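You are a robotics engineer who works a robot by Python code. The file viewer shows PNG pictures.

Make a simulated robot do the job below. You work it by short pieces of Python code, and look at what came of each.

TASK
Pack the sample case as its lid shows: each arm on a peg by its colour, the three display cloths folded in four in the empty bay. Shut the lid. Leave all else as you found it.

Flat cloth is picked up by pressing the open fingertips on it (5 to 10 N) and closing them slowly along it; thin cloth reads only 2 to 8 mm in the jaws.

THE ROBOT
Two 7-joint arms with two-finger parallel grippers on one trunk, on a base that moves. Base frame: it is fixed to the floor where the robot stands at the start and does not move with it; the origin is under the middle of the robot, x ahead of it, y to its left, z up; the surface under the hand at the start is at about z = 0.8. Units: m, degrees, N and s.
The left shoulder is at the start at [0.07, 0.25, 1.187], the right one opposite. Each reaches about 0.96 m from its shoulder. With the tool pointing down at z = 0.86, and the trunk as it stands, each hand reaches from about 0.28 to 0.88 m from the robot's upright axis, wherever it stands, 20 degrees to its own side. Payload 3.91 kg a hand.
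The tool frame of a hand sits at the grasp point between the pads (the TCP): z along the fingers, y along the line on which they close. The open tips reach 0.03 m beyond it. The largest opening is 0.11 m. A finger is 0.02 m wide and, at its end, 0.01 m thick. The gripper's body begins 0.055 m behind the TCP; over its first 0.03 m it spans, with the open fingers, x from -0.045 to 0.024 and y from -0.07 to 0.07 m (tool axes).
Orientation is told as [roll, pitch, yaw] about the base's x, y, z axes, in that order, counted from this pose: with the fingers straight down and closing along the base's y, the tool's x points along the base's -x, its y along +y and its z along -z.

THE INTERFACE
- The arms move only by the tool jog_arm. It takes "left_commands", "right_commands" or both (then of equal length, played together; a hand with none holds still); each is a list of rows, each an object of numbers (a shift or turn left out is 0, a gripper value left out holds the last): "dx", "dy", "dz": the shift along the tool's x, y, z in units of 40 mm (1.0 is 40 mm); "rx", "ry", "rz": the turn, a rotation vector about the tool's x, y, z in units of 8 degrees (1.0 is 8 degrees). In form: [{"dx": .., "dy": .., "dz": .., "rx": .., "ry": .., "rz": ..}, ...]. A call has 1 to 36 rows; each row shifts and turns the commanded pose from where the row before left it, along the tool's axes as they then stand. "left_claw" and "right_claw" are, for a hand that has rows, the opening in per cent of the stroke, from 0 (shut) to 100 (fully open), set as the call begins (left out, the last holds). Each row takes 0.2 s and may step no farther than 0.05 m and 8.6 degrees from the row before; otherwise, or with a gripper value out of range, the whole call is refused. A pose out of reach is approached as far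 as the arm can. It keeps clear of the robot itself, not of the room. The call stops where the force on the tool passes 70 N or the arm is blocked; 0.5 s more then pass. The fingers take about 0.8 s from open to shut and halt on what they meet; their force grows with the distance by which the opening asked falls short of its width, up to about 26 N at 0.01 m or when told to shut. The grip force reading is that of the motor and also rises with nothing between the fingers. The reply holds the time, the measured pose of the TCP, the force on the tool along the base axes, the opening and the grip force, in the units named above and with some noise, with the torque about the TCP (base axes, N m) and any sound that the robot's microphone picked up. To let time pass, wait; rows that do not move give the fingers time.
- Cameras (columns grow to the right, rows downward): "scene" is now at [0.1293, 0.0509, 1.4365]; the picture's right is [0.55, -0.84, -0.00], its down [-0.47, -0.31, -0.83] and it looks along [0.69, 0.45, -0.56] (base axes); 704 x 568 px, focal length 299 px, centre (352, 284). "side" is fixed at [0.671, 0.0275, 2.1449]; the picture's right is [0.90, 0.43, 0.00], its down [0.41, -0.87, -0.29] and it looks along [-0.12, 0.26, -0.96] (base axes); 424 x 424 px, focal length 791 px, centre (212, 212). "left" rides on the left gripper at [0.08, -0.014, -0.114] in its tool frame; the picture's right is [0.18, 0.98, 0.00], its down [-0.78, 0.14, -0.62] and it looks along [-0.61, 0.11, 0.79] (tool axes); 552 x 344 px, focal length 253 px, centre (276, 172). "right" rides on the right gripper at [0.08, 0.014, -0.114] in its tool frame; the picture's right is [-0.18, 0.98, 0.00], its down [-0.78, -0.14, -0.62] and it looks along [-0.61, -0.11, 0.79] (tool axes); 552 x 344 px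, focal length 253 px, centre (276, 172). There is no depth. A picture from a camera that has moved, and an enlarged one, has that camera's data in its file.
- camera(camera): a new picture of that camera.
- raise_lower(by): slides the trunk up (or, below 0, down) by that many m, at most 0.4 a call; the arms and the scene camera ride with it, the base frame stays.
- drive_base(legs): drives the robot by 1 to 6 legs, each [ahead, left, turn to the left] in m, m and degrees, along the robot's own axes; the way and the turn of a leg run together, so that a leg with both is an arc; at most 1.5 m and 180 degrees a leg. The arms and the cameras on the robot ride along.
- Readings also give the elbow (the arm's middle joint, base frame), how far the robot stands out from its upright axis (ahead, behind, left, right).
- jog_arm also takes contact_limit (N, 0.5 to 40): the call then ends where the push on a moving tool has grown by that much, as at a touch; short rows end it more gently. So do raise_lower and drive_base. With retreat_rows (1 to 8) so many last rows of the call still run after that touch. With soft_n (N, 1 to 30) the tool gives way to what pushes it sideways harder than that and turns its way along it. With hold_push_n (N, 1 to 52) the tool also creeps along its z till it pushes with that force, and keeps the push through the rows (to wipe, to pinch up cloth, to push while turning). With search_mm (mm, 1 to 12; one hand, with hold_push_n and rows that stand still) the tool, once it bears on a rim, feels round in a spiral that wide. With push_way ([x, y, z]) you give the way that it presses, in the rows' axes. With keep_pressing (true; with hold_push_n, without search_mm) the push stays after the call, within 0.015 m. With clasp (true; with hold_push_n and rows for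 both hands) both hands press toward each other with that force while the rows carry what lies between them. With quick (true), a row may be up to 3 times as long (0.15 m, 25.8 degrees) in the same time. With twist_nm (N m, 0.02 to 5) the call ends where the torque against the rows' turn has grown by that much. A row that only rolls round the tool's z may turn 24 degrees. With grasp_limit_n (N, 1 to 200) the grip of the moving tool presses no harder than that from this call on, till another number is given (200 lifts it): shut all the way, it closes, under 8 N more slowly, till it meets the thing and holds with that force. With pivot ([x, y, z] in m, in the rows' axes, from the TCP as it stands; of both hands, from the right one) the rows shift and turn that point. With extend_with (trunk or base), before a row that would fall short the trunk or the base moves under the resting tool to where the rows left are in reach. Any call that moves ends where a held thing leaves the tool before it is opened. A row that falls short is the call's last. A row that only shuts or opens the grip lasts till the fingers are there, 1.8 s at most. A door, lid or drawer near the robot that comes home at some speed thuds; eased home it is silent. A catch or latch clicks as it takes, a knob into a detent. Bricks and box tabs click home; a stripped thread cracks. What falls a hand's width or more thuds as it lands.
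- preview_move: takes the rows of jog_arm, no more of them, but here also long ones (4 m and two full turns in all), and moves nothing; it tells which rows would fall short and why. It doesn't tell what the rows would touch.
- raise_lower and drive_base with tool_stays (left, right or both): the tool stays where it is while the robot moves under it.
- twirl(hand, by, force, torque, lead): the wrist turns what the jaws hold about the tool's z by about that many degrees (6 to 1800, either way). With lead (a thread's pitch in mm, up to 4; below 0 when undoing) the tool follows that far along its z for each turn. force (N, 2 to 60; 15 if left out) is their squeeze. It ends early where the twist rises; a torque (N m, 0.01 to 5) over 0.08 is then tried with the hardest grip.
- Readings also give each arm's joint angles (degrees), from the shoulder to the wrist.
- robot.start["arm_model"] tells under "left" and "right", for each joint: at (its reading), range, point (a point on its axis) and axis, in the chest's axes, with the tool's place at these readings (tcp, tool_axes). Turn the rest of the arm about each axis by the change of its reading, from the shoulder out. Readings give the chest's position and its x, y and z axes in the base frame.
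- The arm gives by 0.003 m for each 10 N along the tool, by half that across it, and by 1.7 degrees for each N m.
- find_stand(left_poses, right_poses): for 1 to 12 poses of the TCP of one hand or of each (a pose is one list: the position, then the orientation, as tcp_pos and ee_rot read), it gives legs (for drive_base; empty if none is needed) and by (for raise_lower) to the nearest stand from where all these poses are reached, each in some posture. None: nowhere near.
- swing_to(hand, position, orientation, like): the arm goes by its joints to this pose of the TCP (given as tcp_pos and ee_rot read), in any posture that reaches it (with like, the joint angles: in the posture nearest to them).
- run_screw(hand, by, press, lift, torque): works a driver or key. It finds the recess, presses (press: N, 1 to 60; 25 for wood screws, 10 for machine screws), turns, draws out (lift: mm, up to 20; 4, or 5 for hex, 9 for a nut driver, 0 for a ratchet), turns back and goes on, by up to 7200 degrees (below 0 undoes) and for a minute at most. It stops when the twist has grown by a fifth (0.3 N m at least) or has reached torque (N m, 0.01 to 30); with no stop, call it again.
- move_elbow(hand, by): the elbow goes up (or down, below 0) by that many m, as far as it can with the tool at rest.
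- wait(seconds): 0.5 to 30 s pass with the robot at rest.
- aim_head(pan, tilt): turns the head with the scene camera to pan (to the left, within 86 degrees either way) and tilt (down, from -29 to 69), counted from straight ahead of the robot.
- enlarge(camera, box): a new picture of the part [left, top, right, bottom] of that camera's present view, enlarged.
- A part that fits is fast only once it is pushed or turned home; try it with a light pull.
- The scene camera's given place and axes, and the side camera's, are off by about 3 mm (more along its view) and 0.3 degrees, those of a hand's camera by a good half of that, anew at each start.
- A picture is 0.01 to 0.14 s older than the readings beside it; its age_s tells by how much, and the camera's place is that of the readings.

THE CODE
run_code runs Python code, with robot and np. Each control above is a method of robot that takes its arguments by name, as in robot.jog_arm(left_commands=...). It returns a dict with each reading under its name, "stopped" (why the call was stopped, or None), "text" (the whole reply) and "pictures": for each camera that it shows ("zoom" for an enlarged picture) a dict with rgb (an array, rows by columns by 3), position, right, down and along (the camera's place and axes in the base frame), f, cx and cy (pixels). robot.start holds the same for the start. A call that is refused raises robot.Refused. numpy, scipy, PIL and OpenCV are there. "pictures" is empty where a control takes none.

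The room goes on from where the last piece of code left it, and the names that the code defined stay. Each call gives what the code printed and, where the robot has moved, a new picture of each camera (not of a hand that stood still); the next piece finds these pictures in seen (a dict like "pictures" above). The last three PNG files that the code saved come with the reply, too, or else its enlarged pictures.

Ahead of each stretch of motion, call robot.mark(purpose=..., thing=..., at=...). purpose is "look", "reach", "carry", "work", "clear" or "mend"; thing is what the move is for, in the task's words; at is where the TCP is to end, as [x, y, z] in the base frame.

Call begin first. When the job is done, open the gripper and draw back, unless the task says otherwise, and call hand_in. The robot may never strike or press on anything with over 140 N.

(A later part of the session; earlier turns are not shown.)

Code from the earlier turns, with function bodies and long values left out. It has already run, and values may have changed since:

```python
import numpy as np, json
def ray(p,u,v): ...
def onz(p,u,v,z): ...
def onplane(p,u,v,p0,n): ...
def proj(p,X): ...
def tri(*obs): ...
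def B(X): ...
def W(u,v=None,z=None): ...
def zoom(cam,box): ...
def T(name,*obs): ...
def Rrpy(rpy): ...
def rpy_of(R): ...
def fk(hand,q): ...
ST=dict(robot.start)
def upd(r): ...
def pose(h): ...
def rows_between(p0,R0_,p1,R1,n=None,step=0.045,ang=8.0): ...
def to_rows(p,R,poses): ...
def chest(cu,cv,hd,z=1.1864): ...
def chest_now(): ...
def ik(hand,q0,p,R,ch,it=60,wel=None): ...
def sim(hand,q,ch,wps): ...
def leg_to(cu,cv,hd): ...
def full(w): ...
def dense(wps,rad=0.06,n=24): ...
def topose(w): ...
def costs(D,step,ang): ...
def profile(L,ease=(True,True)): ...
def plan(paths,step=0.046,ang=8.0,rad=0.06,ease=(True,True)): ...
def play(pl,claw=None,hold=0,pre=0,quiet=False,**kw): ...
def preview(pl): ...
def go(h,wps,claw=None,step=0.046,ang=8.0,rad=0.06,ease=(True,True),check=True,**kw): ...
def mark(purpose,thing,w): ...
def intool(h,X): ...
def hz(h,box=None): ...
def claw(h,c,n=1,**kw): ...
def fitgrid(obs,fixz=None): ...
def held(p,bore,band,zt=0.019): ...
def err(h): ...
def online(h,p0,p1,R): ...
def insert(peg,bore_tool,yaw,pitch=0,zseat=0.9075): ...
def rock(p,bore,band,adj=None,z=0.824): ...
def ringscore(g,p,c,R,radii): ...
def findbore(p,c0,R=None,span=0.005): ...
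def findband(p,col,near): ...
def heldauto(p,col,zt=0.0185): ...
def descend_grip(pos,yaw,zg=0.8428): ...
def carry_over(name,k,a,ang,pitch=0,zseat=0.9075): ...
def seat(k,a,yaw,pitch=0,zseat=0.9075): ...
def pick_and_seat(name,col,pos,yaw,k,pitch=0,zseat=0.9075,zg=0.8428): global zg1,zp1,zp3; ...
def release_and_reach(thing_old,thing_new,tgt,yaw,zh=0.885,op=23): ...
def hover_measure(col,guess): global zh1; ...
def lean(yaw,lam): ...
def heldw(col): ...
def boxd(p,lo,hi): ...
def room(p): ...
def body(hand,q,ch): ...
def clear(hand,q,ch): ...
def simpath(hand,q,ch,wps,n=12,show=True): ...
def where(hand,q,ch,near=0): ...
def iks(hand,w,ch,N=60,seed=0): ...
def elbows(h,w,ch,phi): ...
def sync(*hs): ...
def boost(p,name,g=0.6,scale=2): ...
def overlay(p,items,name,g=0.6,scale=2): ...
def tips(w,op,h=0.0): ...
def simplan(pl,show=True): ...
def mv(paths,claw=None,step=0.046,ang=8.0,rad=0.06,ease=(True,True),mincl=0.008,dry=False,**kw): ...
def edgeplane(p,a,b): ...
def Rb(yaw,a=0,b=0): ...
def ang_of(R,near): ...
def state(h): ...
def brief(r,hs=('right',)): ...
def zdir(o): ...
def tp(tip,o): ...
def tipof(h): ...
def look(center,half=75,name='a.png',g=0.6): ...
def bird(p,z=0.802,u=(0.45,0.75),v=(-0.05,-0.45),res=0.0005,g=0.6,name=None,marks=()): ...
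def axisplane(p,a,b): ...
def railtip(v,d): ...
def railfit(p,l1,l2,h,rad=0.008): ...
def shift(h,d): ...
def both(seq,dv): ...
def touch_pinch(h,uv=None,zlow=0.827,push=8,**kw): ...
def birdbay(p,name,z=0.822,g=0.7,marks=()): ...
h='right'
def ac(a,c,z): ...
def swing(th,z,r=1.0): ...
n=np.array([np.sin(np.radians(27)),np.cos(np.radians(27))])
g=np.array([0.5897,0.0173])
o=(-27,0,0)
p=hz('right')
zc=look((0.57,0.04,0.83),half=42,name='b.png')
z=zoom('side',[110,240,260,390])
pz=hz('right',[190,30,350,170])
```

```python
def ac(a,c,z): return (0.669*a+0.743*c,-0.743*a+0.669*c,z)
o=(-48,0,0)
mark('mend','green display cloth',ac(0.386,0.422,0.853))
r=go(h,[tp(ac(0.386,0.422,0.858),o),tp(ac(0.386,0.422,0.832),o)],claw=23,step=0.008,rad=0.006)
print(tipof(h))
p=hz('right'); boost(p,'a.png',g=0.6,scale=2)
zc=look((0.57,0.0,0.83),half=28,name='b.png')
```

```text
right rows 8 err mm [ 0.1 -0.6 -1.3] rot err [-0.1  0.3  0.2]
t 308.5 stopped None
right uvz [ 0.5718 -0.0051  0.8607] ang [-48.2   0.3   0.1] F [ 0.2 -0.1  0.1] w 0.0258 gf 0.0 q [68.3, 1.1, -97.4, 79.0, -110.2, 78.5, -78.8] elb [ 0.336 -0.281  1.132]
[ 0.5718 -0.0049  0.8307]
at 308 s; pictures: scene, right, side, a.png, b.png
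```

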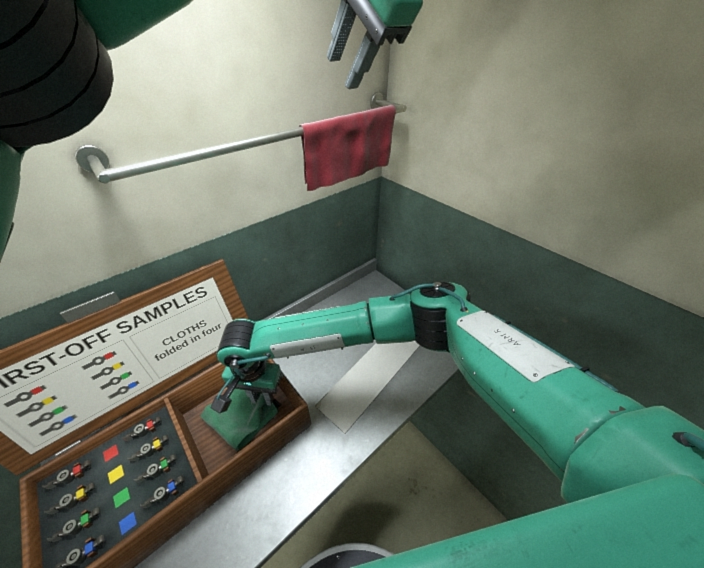

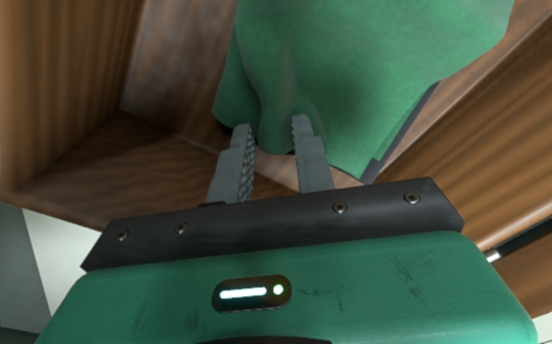

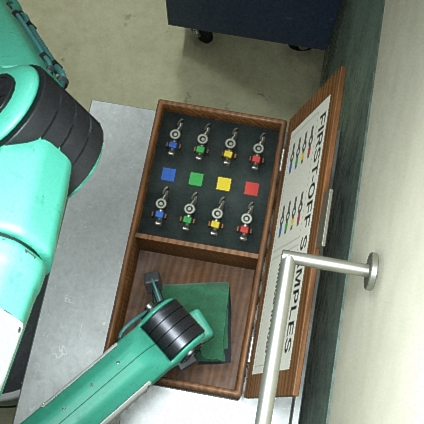

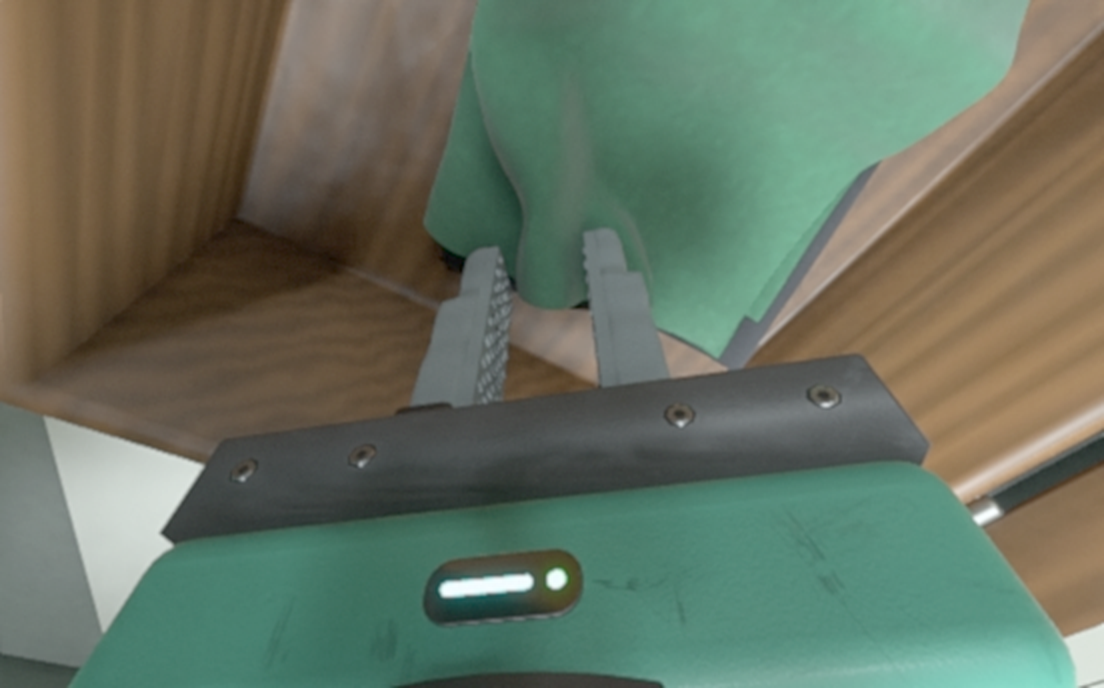

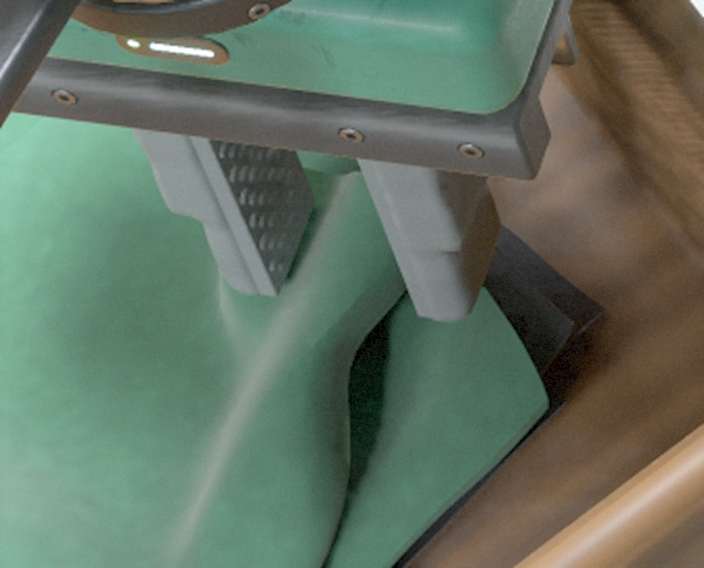

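```python
r=go(h,[tp(ac(0.386,0.421,0.8255),o)],step=0.004,rad=0.004,ease=(False,True),quiet=True)
p=hz('right'); boost(p,'c.png',g=0.6,scale=2)
r=claw(h,0,n=2)
print(tipof(h))
p=hz('right'); boost(p,'a.png',g=0.6,scale=2)
zc=look((0.57,0.0,0.83),half=28,name='b.png')
```

```text
t 310.1 stopped None
right uvz [ 0.571  -0.0057  0.8549] ang [-48.2   0.4   0.1] F [0.4 0.4 1.3] w 0.0038 gf 25.9 q [67.9, 1.1, -97.7, 78.6, -110.4, 78.1, -79.0] elb [ 0.335 -0.281  1.129]
[ 0.5709 -0.0054  0.8249]
at 310 s; pictures: scene, right, side, c.png, a.png, b.png
```

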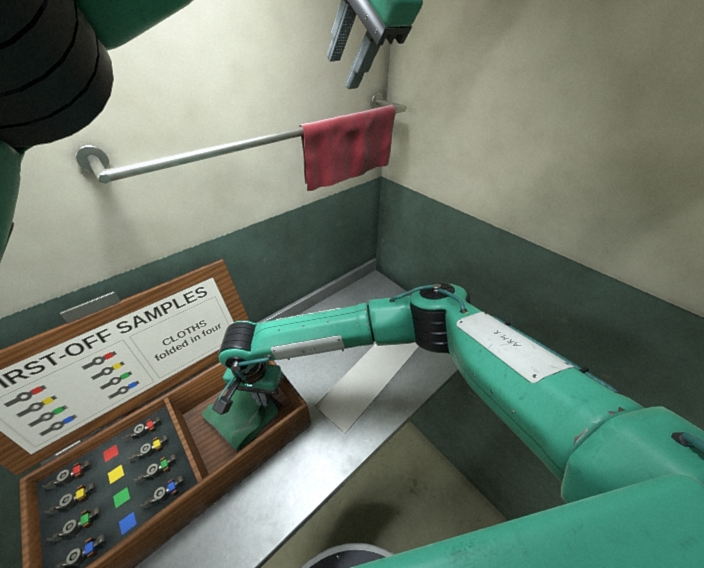

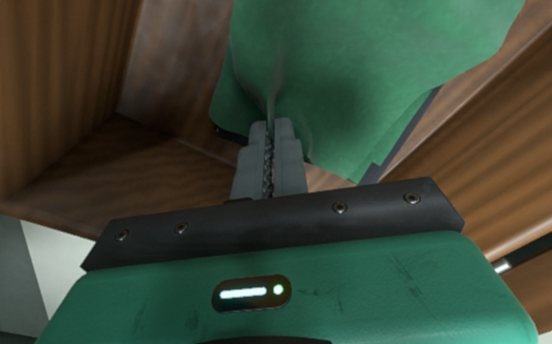

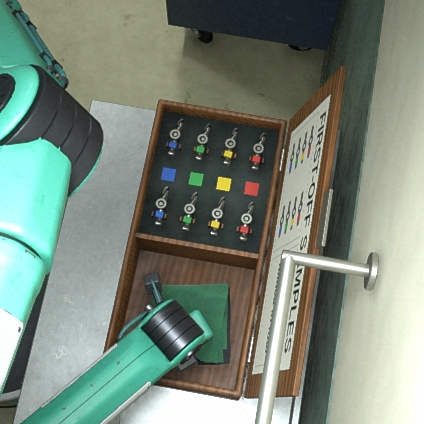

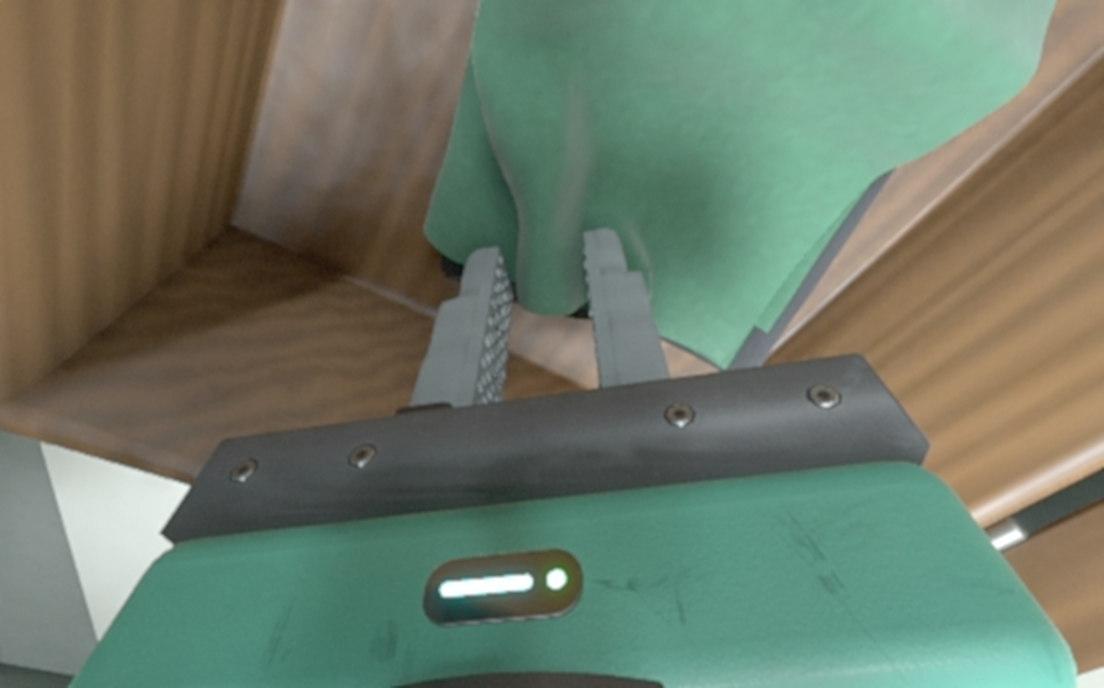

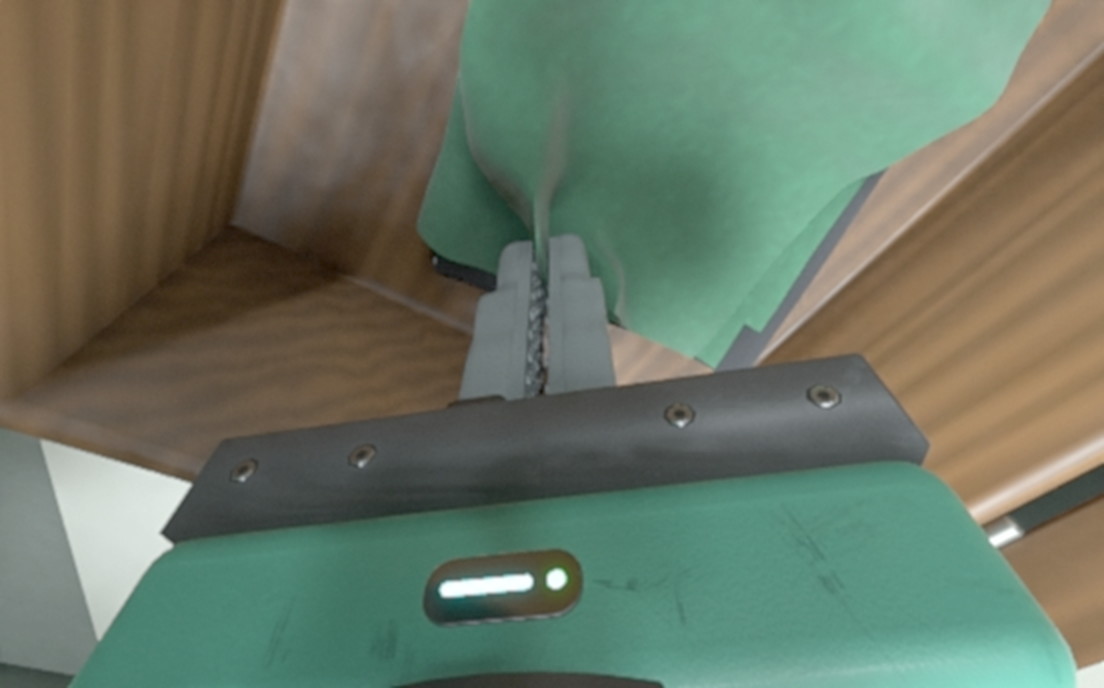

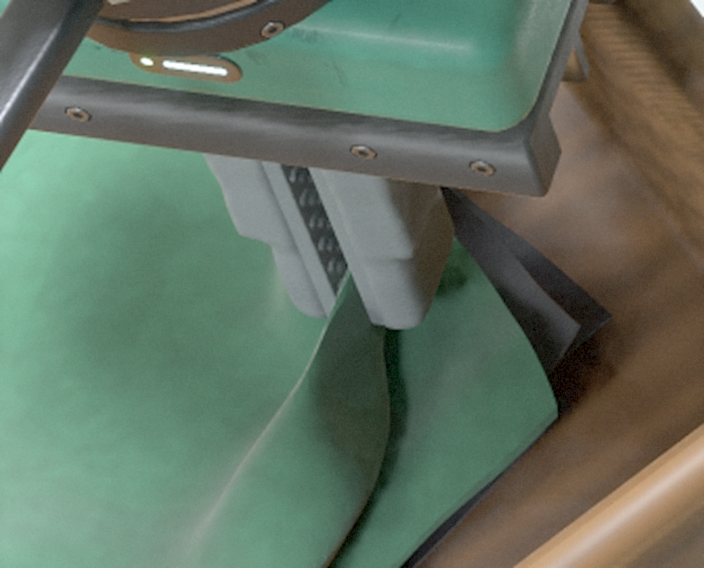

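```python
z0=zoom('side',[110,240,260,390]); boost(z0,'c.png',g=0.7,scale=2)
mark('mend','green display cloth',(0.557,-0.012,0.868))
r=go(h,[tp((0.570,-0.005,0.835),(-49,0,0)),tp((0.557,-0.011,0.839),(-58,0,0))],step=0.005,rad=0.006,ang=3)
print(tipof(h))
p=hz('right'); boost(p,'a.png',g=0.6,scale=2)
zc=look((0.57,0.02,0.83),half=36,name='b.png')
z=zoom('side',[110,240,260,390]); boost(z,'c.png',g=0.7,scale=2)
```

```text
right rows 7 err mm [-0.6 -0.8 -0.8] rot err [-0.2  0.3 -0.1]
t 312.0 stopped None
right uvz [ 0.5564 -0.0118  0.8682] ang [-57.9   0.4  -0. ] F [ 0.3  0.  -0.1] w 0.0038 gf 25.8 q [68.1, 3.5, -96.6, 83.5, -111.2, 79.9, -67.4] elb [ 0.328 -0.296  1.131]
[ 0.5564 -0.0116  0.8382]
at 312 s; pictures: scene, right, side, a.png, b.png, c.png
```

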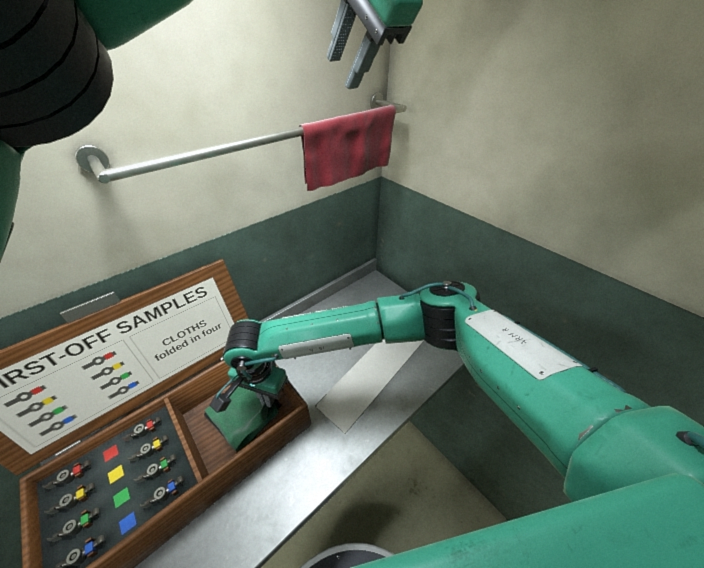

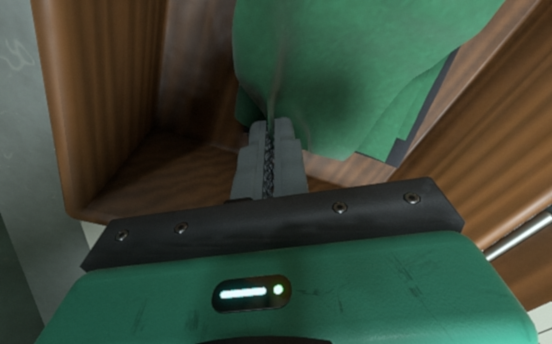

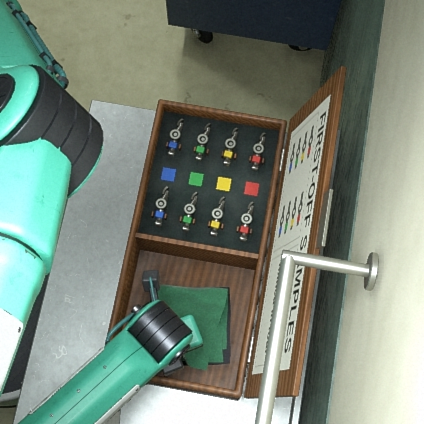

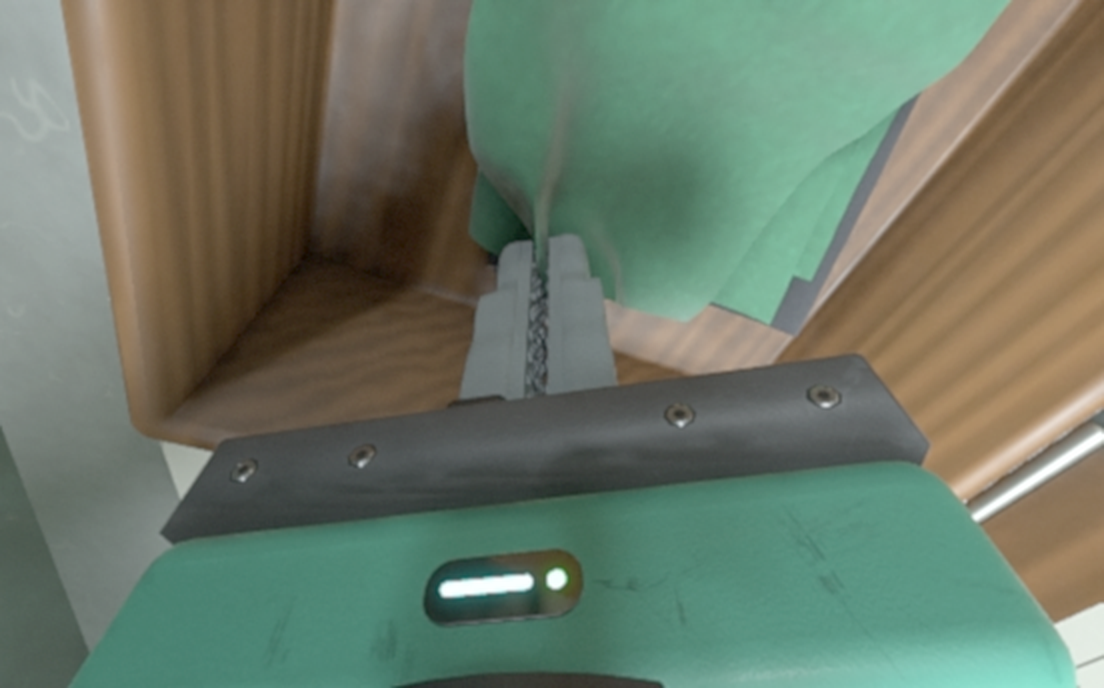

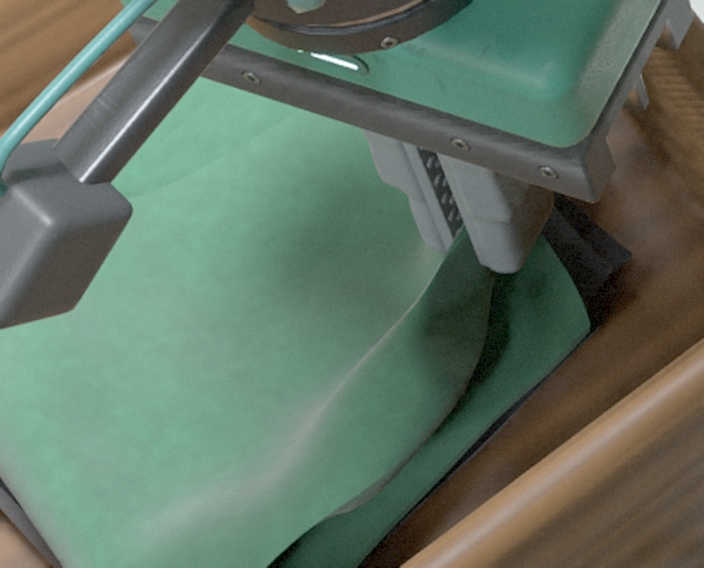

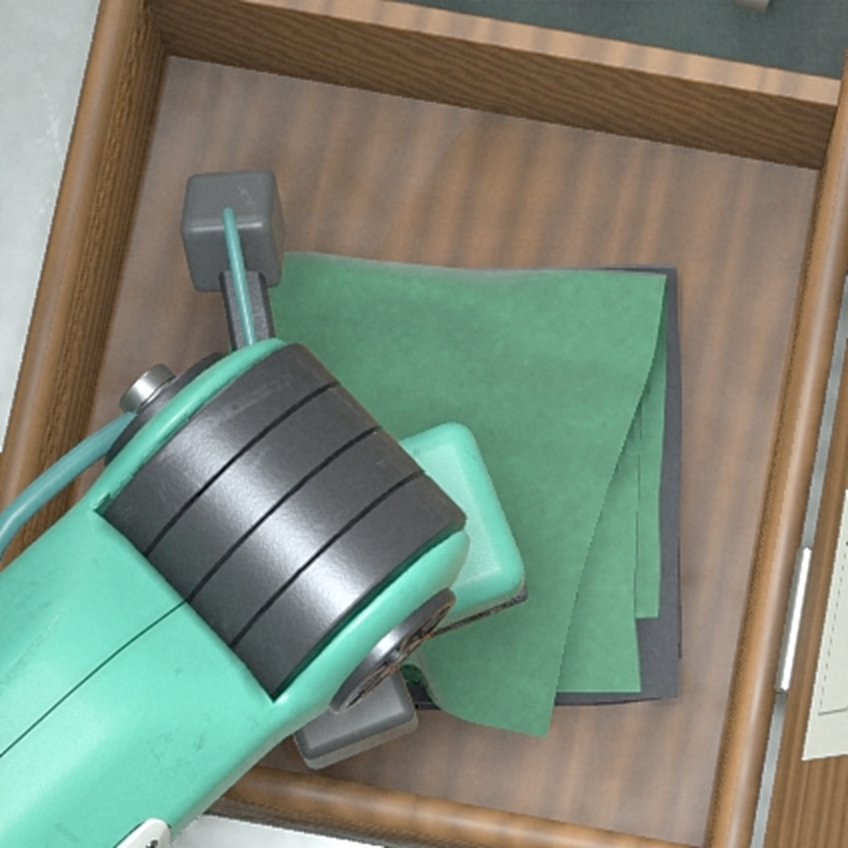

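```python
mark('mend','green display cloth',(0.577,-0.004,0.868))
r=go(h,[tp((0.577,-0.003,0.839),(-46,0,0))],step=0.005,rad=0.006,ang=3)
print(tipof(h))
p=hz('right'); boost(p,'a.png',g=0.6,scale=2)
zc=look((0.58,0.02,0.83),half=40,name='b.png')
z=zoom('side',[110,240,260,390]); boost(z,'c.png',g=0.7,scale=2)
```

```text
right rows 7 err mm [ 0.3 -0.3 -0.7] rot err [0.1 0.2 0.2]
t 313.9 stopped None
right uvz [ 0.5773 -0.0033  0.8683] ang [-46.2   0.1   0.2] F [ 0.1 -0.1 -0.2] w 0.0038 gf 25.7 q [69.2, 0.3, -97.4, 78.2, -109.2, 78.9, -81.0] elb [ 0.34  -0.278  1.138]
[ 0.5771 -0.0033  0.8383]
at 314 s; pictures: scene, right, side, a.png, b.png, c.png
```

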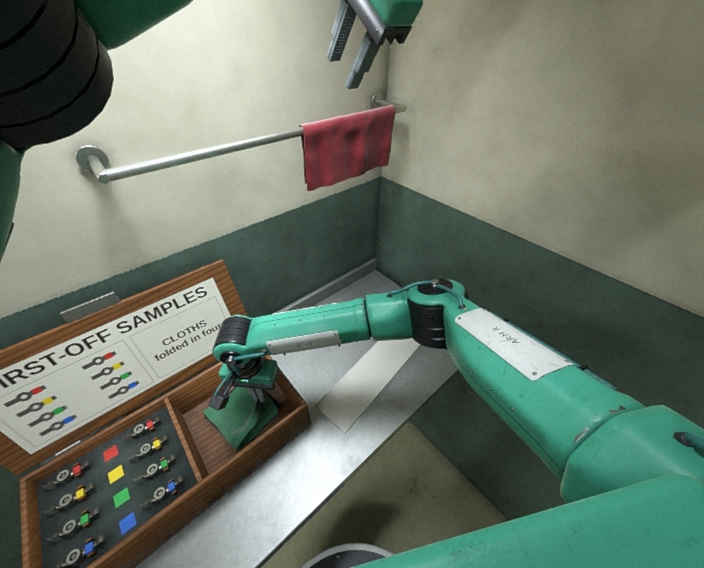

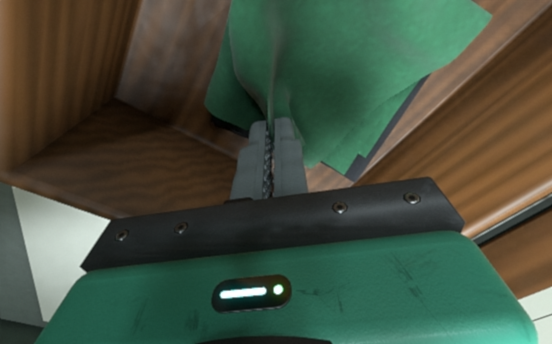

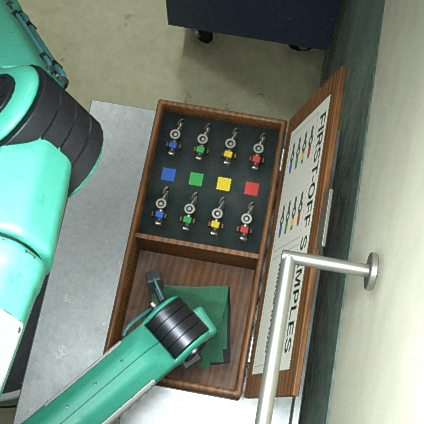

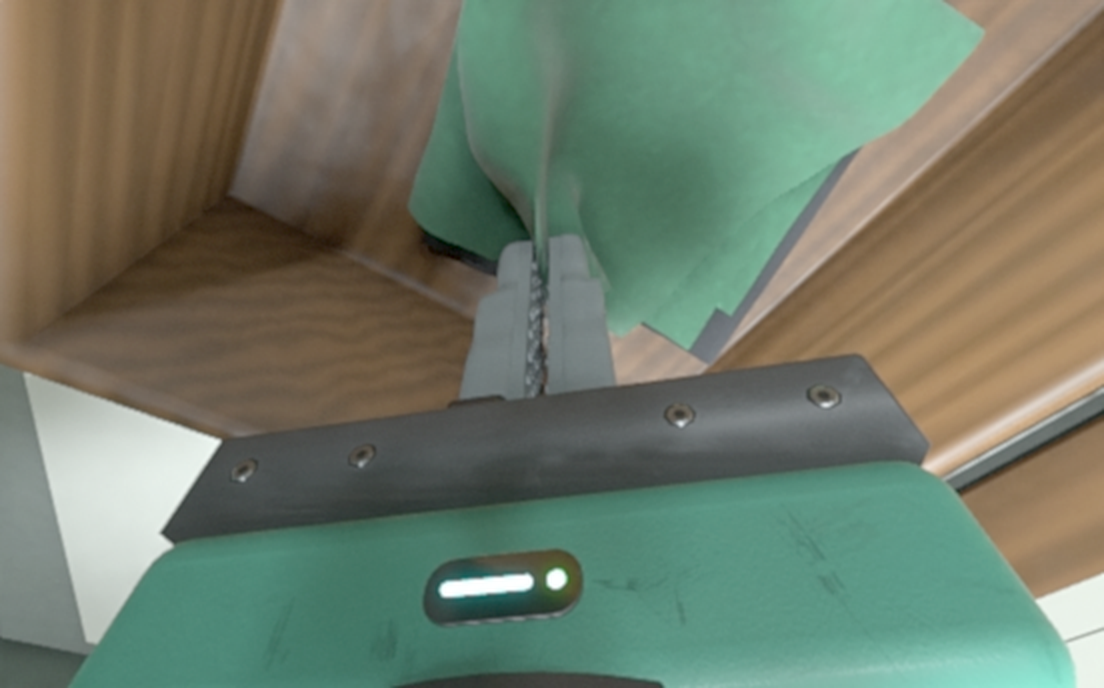

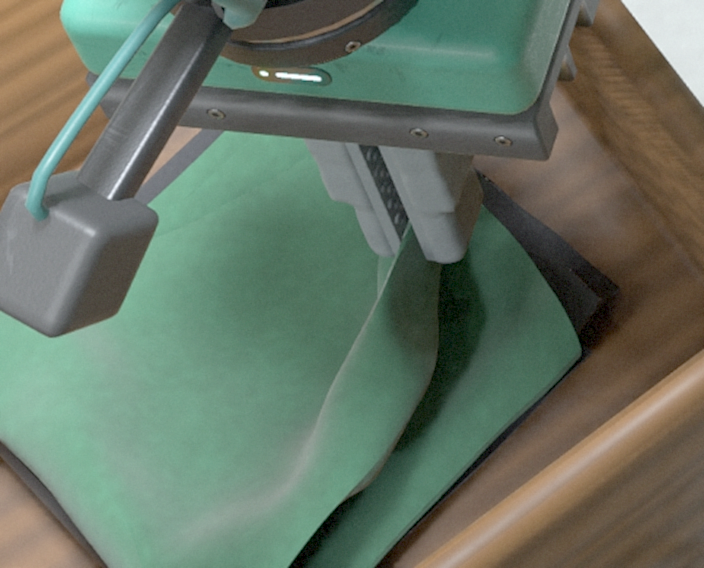

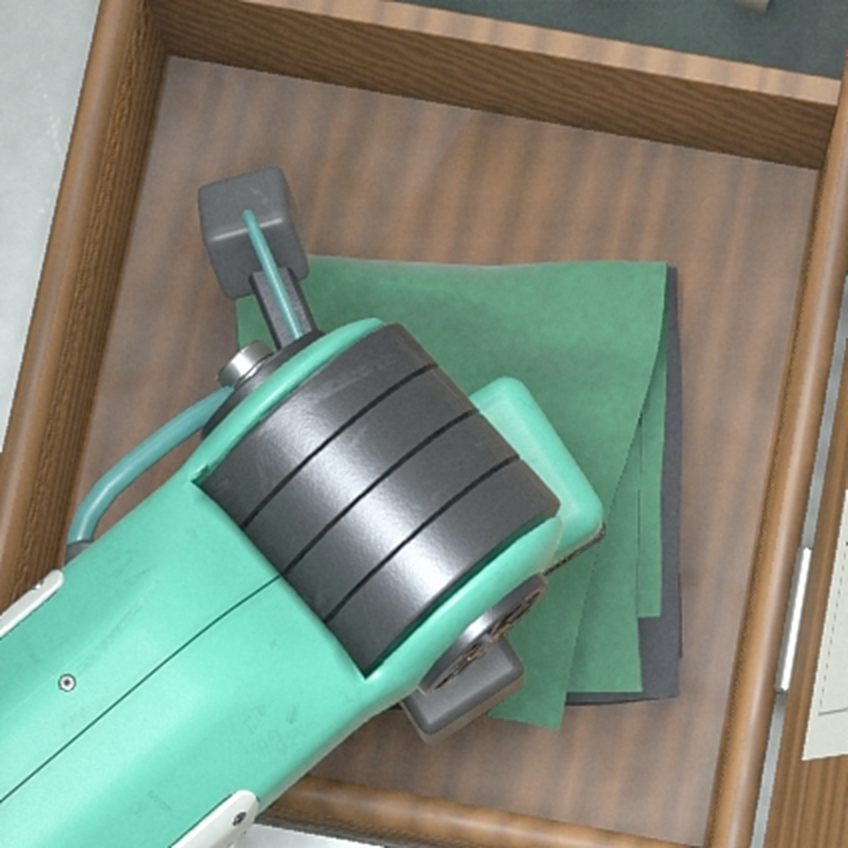

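```python
mark('mend','green display cloth',(0.577,-0.004,0.852))
r=go(h,[tp((0.5600,-0.0095,0.834),(-55,0,0)),tp((0.5555,-0.0110,0.8225),(-57,0,0))],step=0.006,rad=0.006,ang=3)
print(tipof(h))
p=hz('right'); boost(p,'a.png',g=0.6,scale=2)
zc=look((0.58,0.02,0.83),half=40,name='b.png')
z=zoom('side',[110,240,260,390]); boost(z,'c.png',g=0.7,scale=2)
```

```text
right rows 7 err mm [0.5 0.1 1.6] rot err [-0.3  0.2 -0.1]
t 315.5 stopped None
right uvz [ 0.556  -0.0109  0.8541] ang [-56.9   0.3  -0.1] F [ 1.3 -0.1  5.7] w 0.0038 gf 26.8 q [67.3, 3.1, -97.7, 82.2, -111.8, 78.4, -68.6] elb [ 0.327 -0.292  1.126]
[ 0.5561 -0.0107  0.8241]
at 316 s; pictures: scene, right, side, a.png, b.png, c.png
```

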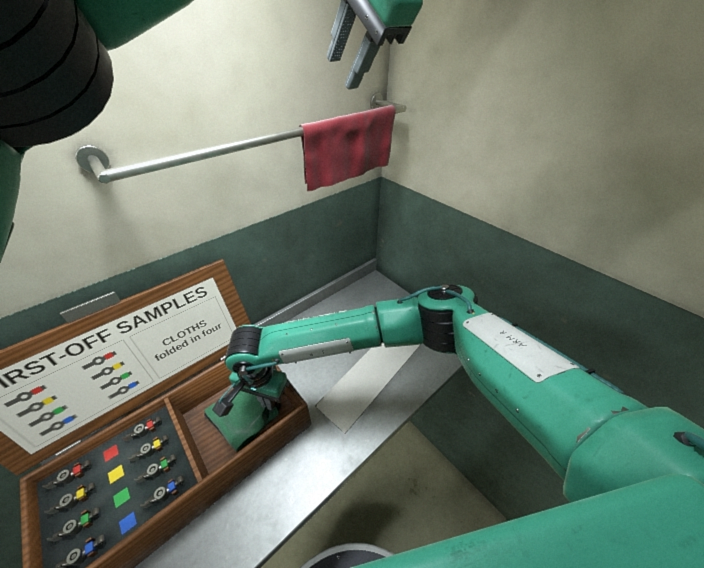

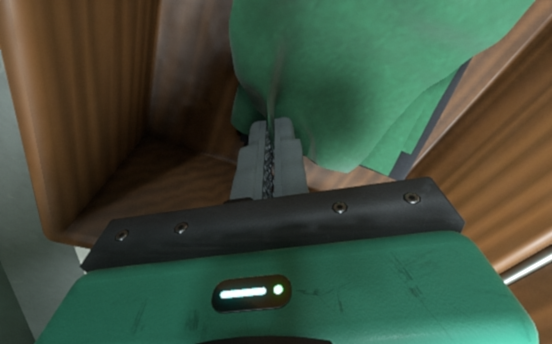

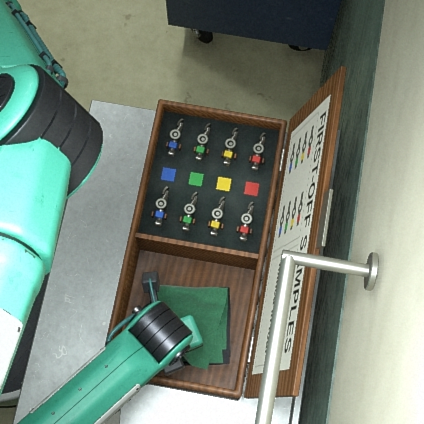

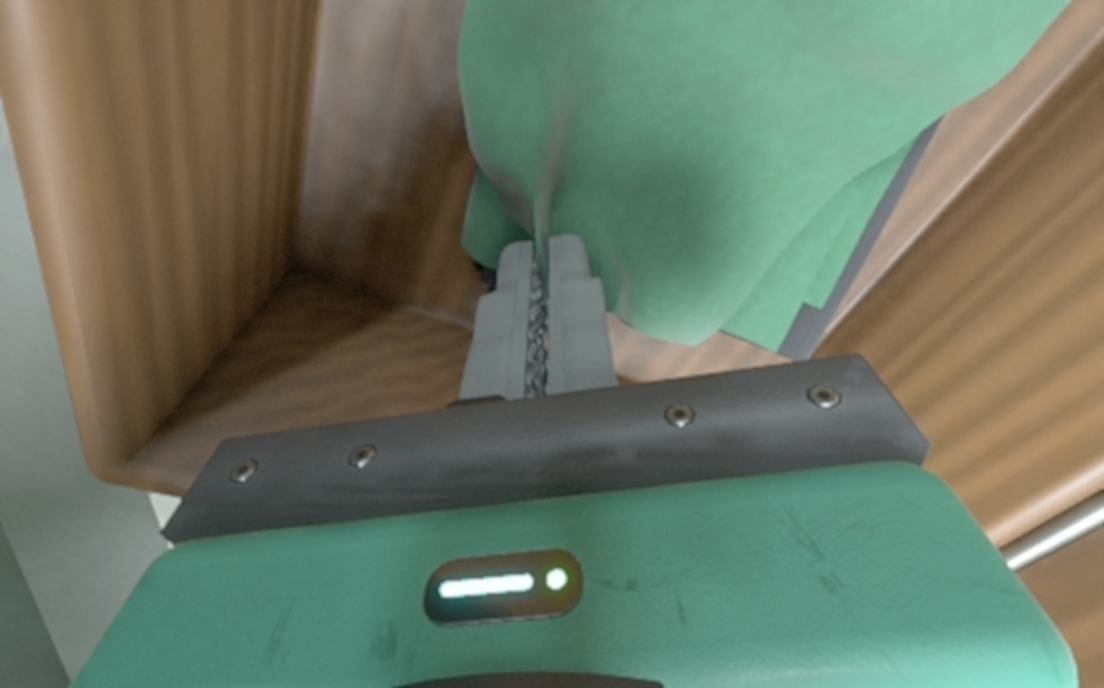

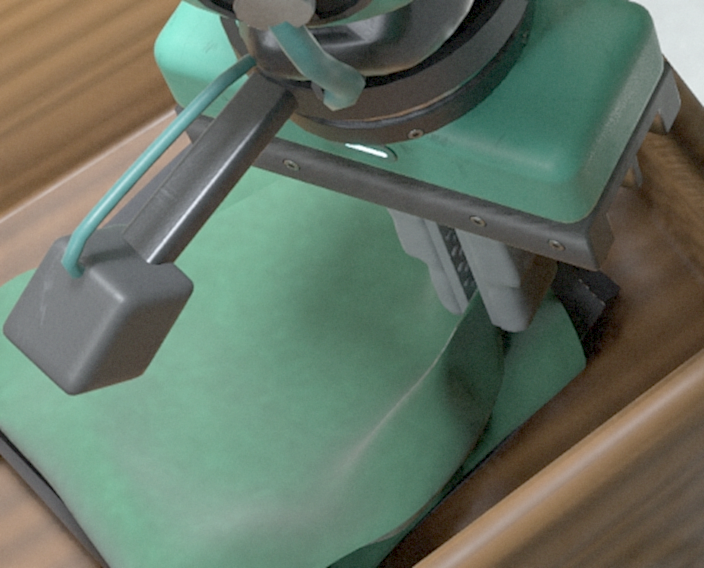

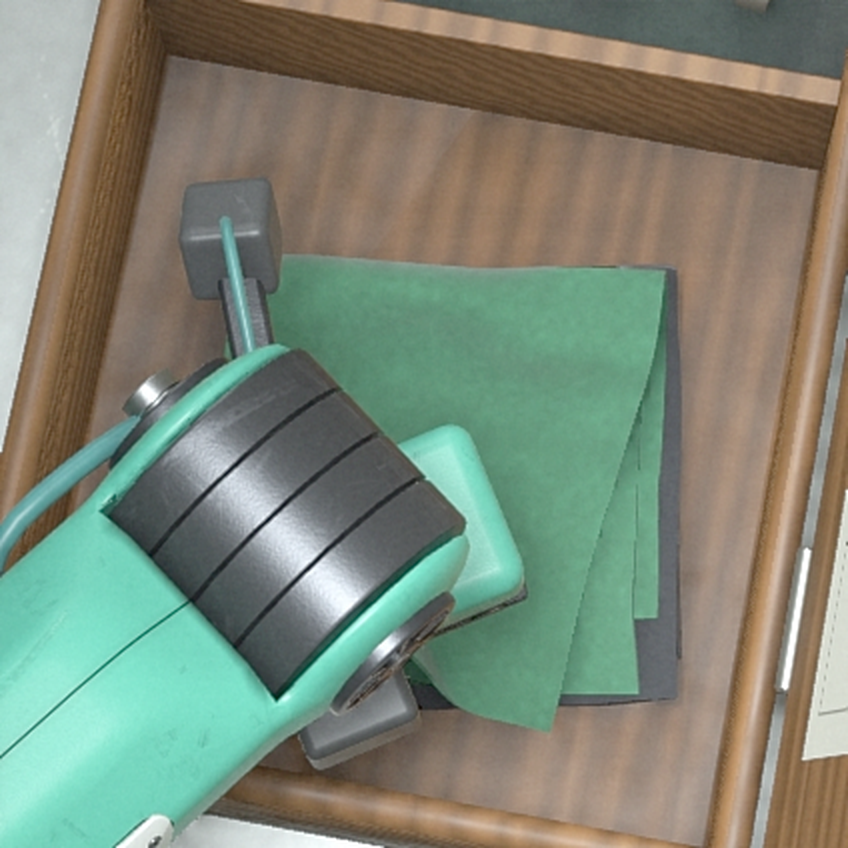

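```python
sync('right')
R1=[tp((0.554,0.000,0.860),(-50,0,0)),tp((0.552,0.040,0.900),(-35,0,-6)),tp((0.550,0.080,0.935),(-18,0,-14)),tp((0.555,0.070,0.990),(-10,0,-20)),tp((0.570,0.035,1.050),(-10,0,-22)),tp((0.580,0.015,1.110),(-10,0,-22)),tp((0.585,0.0,1.175),(-12,0,-22))]
pl=mv({'right':R1},step=0.02,rad=0.03,dry=True)
ch=chest_now();q=np.array(ST['right_joint angles'])
for w in pl['right'][::3]:
    q,e,pts=ik('right',q,*topose(w),ch);print(np.round(w,3),q.round(),clear('right',q,ch),B(pts[5]).round(2))
ql=np.array(ST['left_joint angles']);pL,rL,nL=body('left',ql,ch);pR,rR,nR=body('right',q,ch)
D=np.linalg.norm(pL[:,None]-pR[None],axis=2)-rL[:,None]-rR[None];i,j=np.unravel_index(D.argmin(),D.shape);print(D.min(),nL[i],nR[j])
```

```text
sim right n 22 q [  97.    7.  -83.  101. -102.   88. -102.] err 0.000 limit 20 elb [ 0.34 -0.33  1.33] (0.019, 'case', 'body')
[  0.556  -0.008   0.863 -55.284   0.254  -0.109] [  68.    3.  -97.   82. -111.   79.  -70.] (0.019, 'case', 'body') [ 0.56 -0.01  1.05]
[  0.552   0.019   0.909 -42.835   0.     -2.868] [  72.    1.  -97.   87. -110.   81.  -77.] (0.064, 'case', 'body') [0.54 0.02 1.1 ]
[  0.546   0.062   0.949 -25.685   0.    -10.386] [  76.   -2.  -98.   93. -114.   80.  -84.] (0.099, 'case', 'body') [0.51 0.06 1.14]
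[  0.544   0.072   1.003 -12.453   0.    -18.201] [  82.   -2.  -98.  100. -117.   80.  -91.] (0.15, 'case', 'body') [0.48 0.07 1.18]
[  0.553   0.048   1.055 -10.      0.    -21.239] [  87.    1.  -94.  103. -115.   81.  -94.] (0.165, 'lid', 'motor') [0.48 0.05 1.23]
[  0.564   0.025   1.108 -10.      0.    -22.   ] [  91.    4.  -90.  103. -110.   83.  -98.] (0.149, 'rail', 'fore') [0.49 0.02 1.28]
[  0.571   0.009   1.164 -10.805   0.    -22.   ] [  95.    6.  -86.  102. -105.   85. -101.] (0.125, 'rail', 'wrist') [0.5  0.01 1.34]
[  0.574  -0.      1.203 -12.      0.    -22.   ] [  97.    7.  -83.  101. -101.   87. -102.] (0.106, 'rail', 'motor') [ 0.5  -0.    1.38]
0.03562515099814629 elbow fore
at 316 s; pictures: scene, side
```

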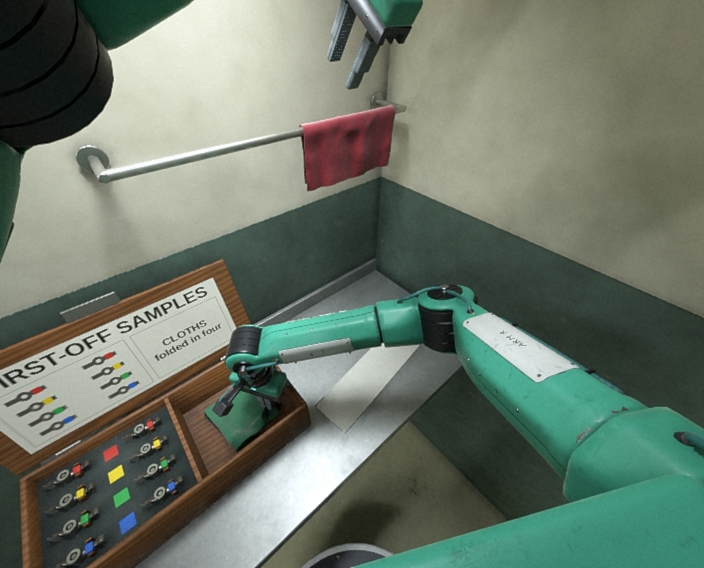

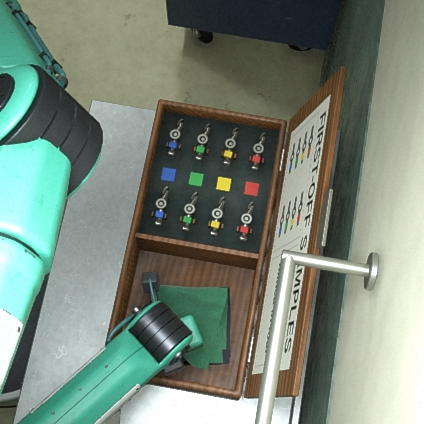

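```python
mark('mend','green display cloth',(0.578,-0.01,1.19))
R1[-1]=tp((0.590,-0.01,1.165),(-12,0,-20))
r=mv({'right':R1},step=0.02,rad=0.03)
print(tipof('right'))
p=hz('right'); boost(p,'a.png',g=0.6,scale=2)
zc=look((0.58,0.0,1.0),half=130,name='b.png')
z=zoom('side',[110,240,260,390]); boost(z,'c.png',g=0.7,scale=2)
```

```text
sim right n 22 q [  96.    7.  -83.   99. -100.   87. -104.] err 0.000 limit 20 elb [ 0.34 -0.33  1.33] (0.019, 'case', 'body')
right rows 22 err mm [-0.   0.4 -2.2] rot err [ 0.3  0.1 -0. ]
t 320.4 stopped None
right uvz [ 0.5797 -0.0096  1.191 ] ang [-12.   -0.3 -19.8] F [ 0.1 -0.1  0.8] w 0.0038 gf 25.6 q [96.5, 7.1, -83.2, 99.9, -100.6, 88.1, -103.6] elb [ 0.338 -0.331  1.328]
[ 0.5899 -0.0098  1.1628]
at 321 s; pictures: scene, right, side, a.png, b.png, c.png
```

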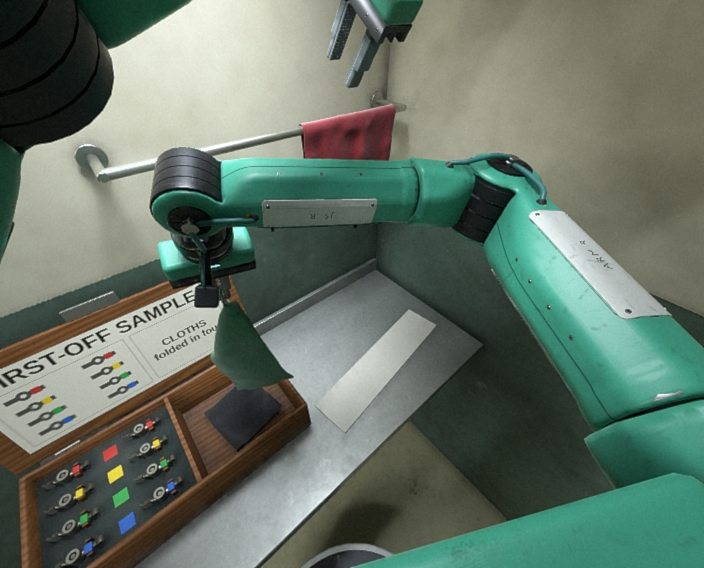

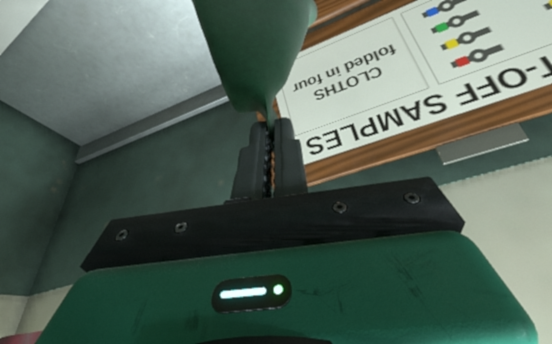

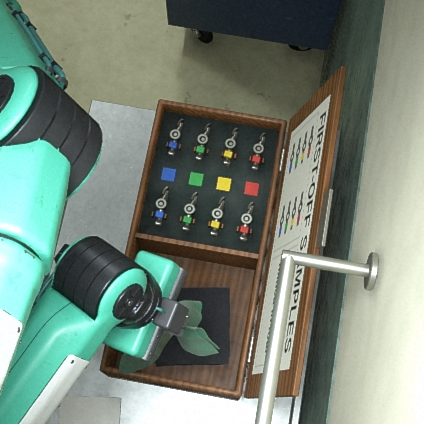

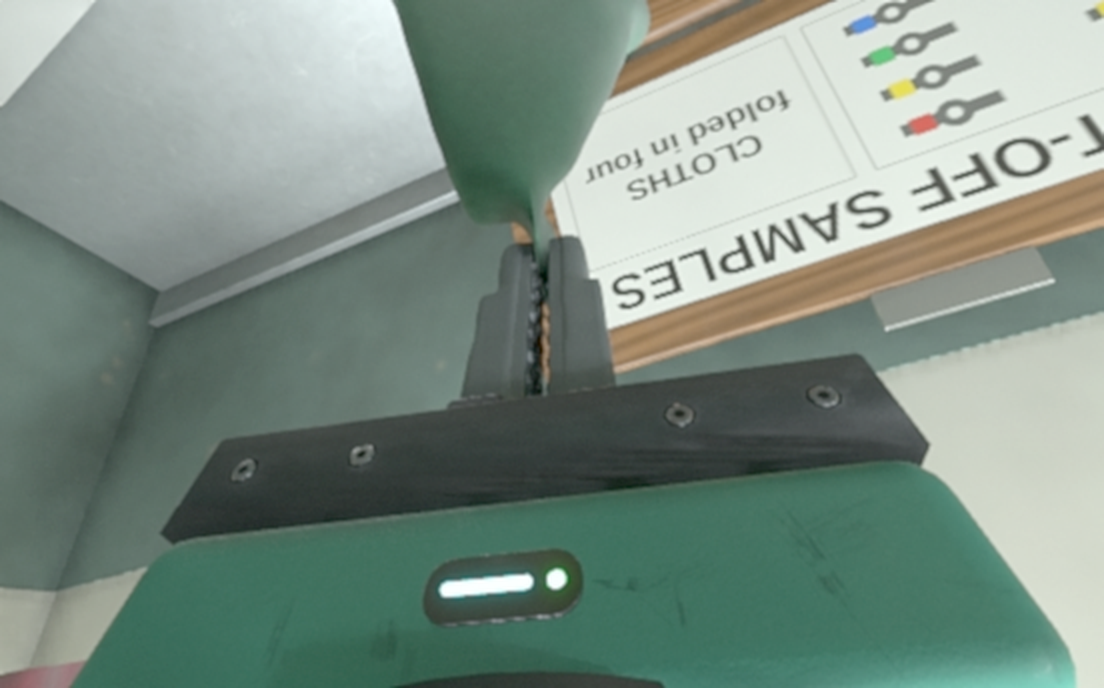

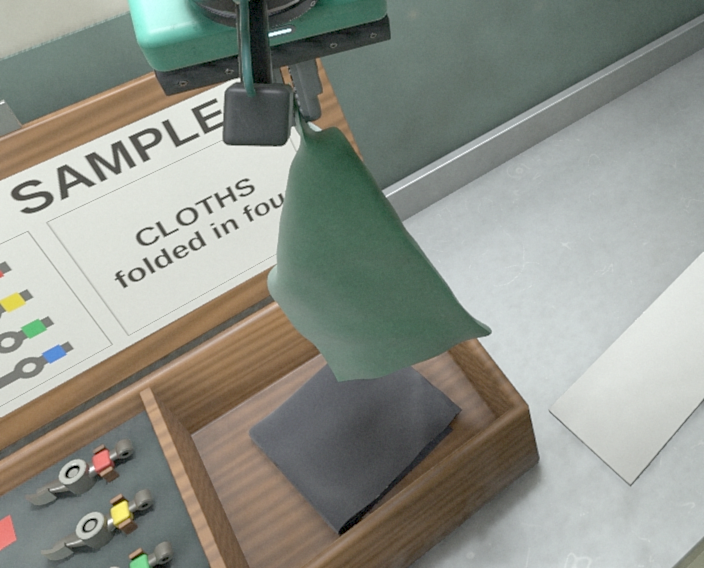

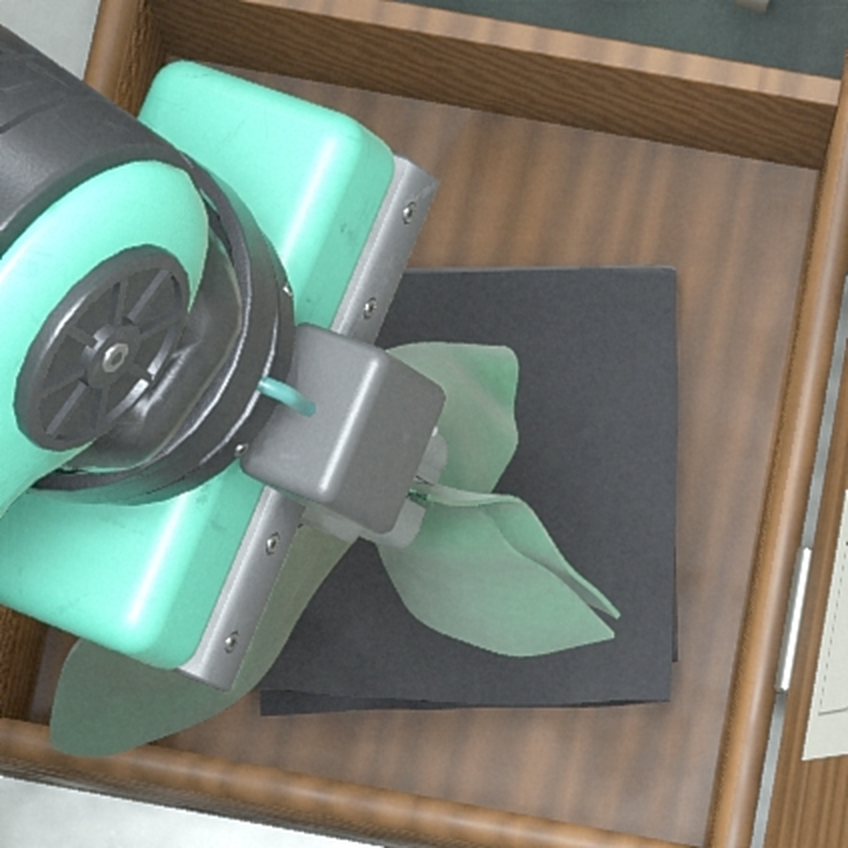

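```python
zs=zoom('side',[100,270,240,400]); boost(zs,'a.png',g=0.6,scale=2)
zc=look((0.56,-0.01,1.02),half=60,name='b.png')
pl_=hz('left'); boost(pl_,'c.png',g=0.6,scale=2)
```

```text
at 323 s; pictures: a.png, b.png, c.png
```

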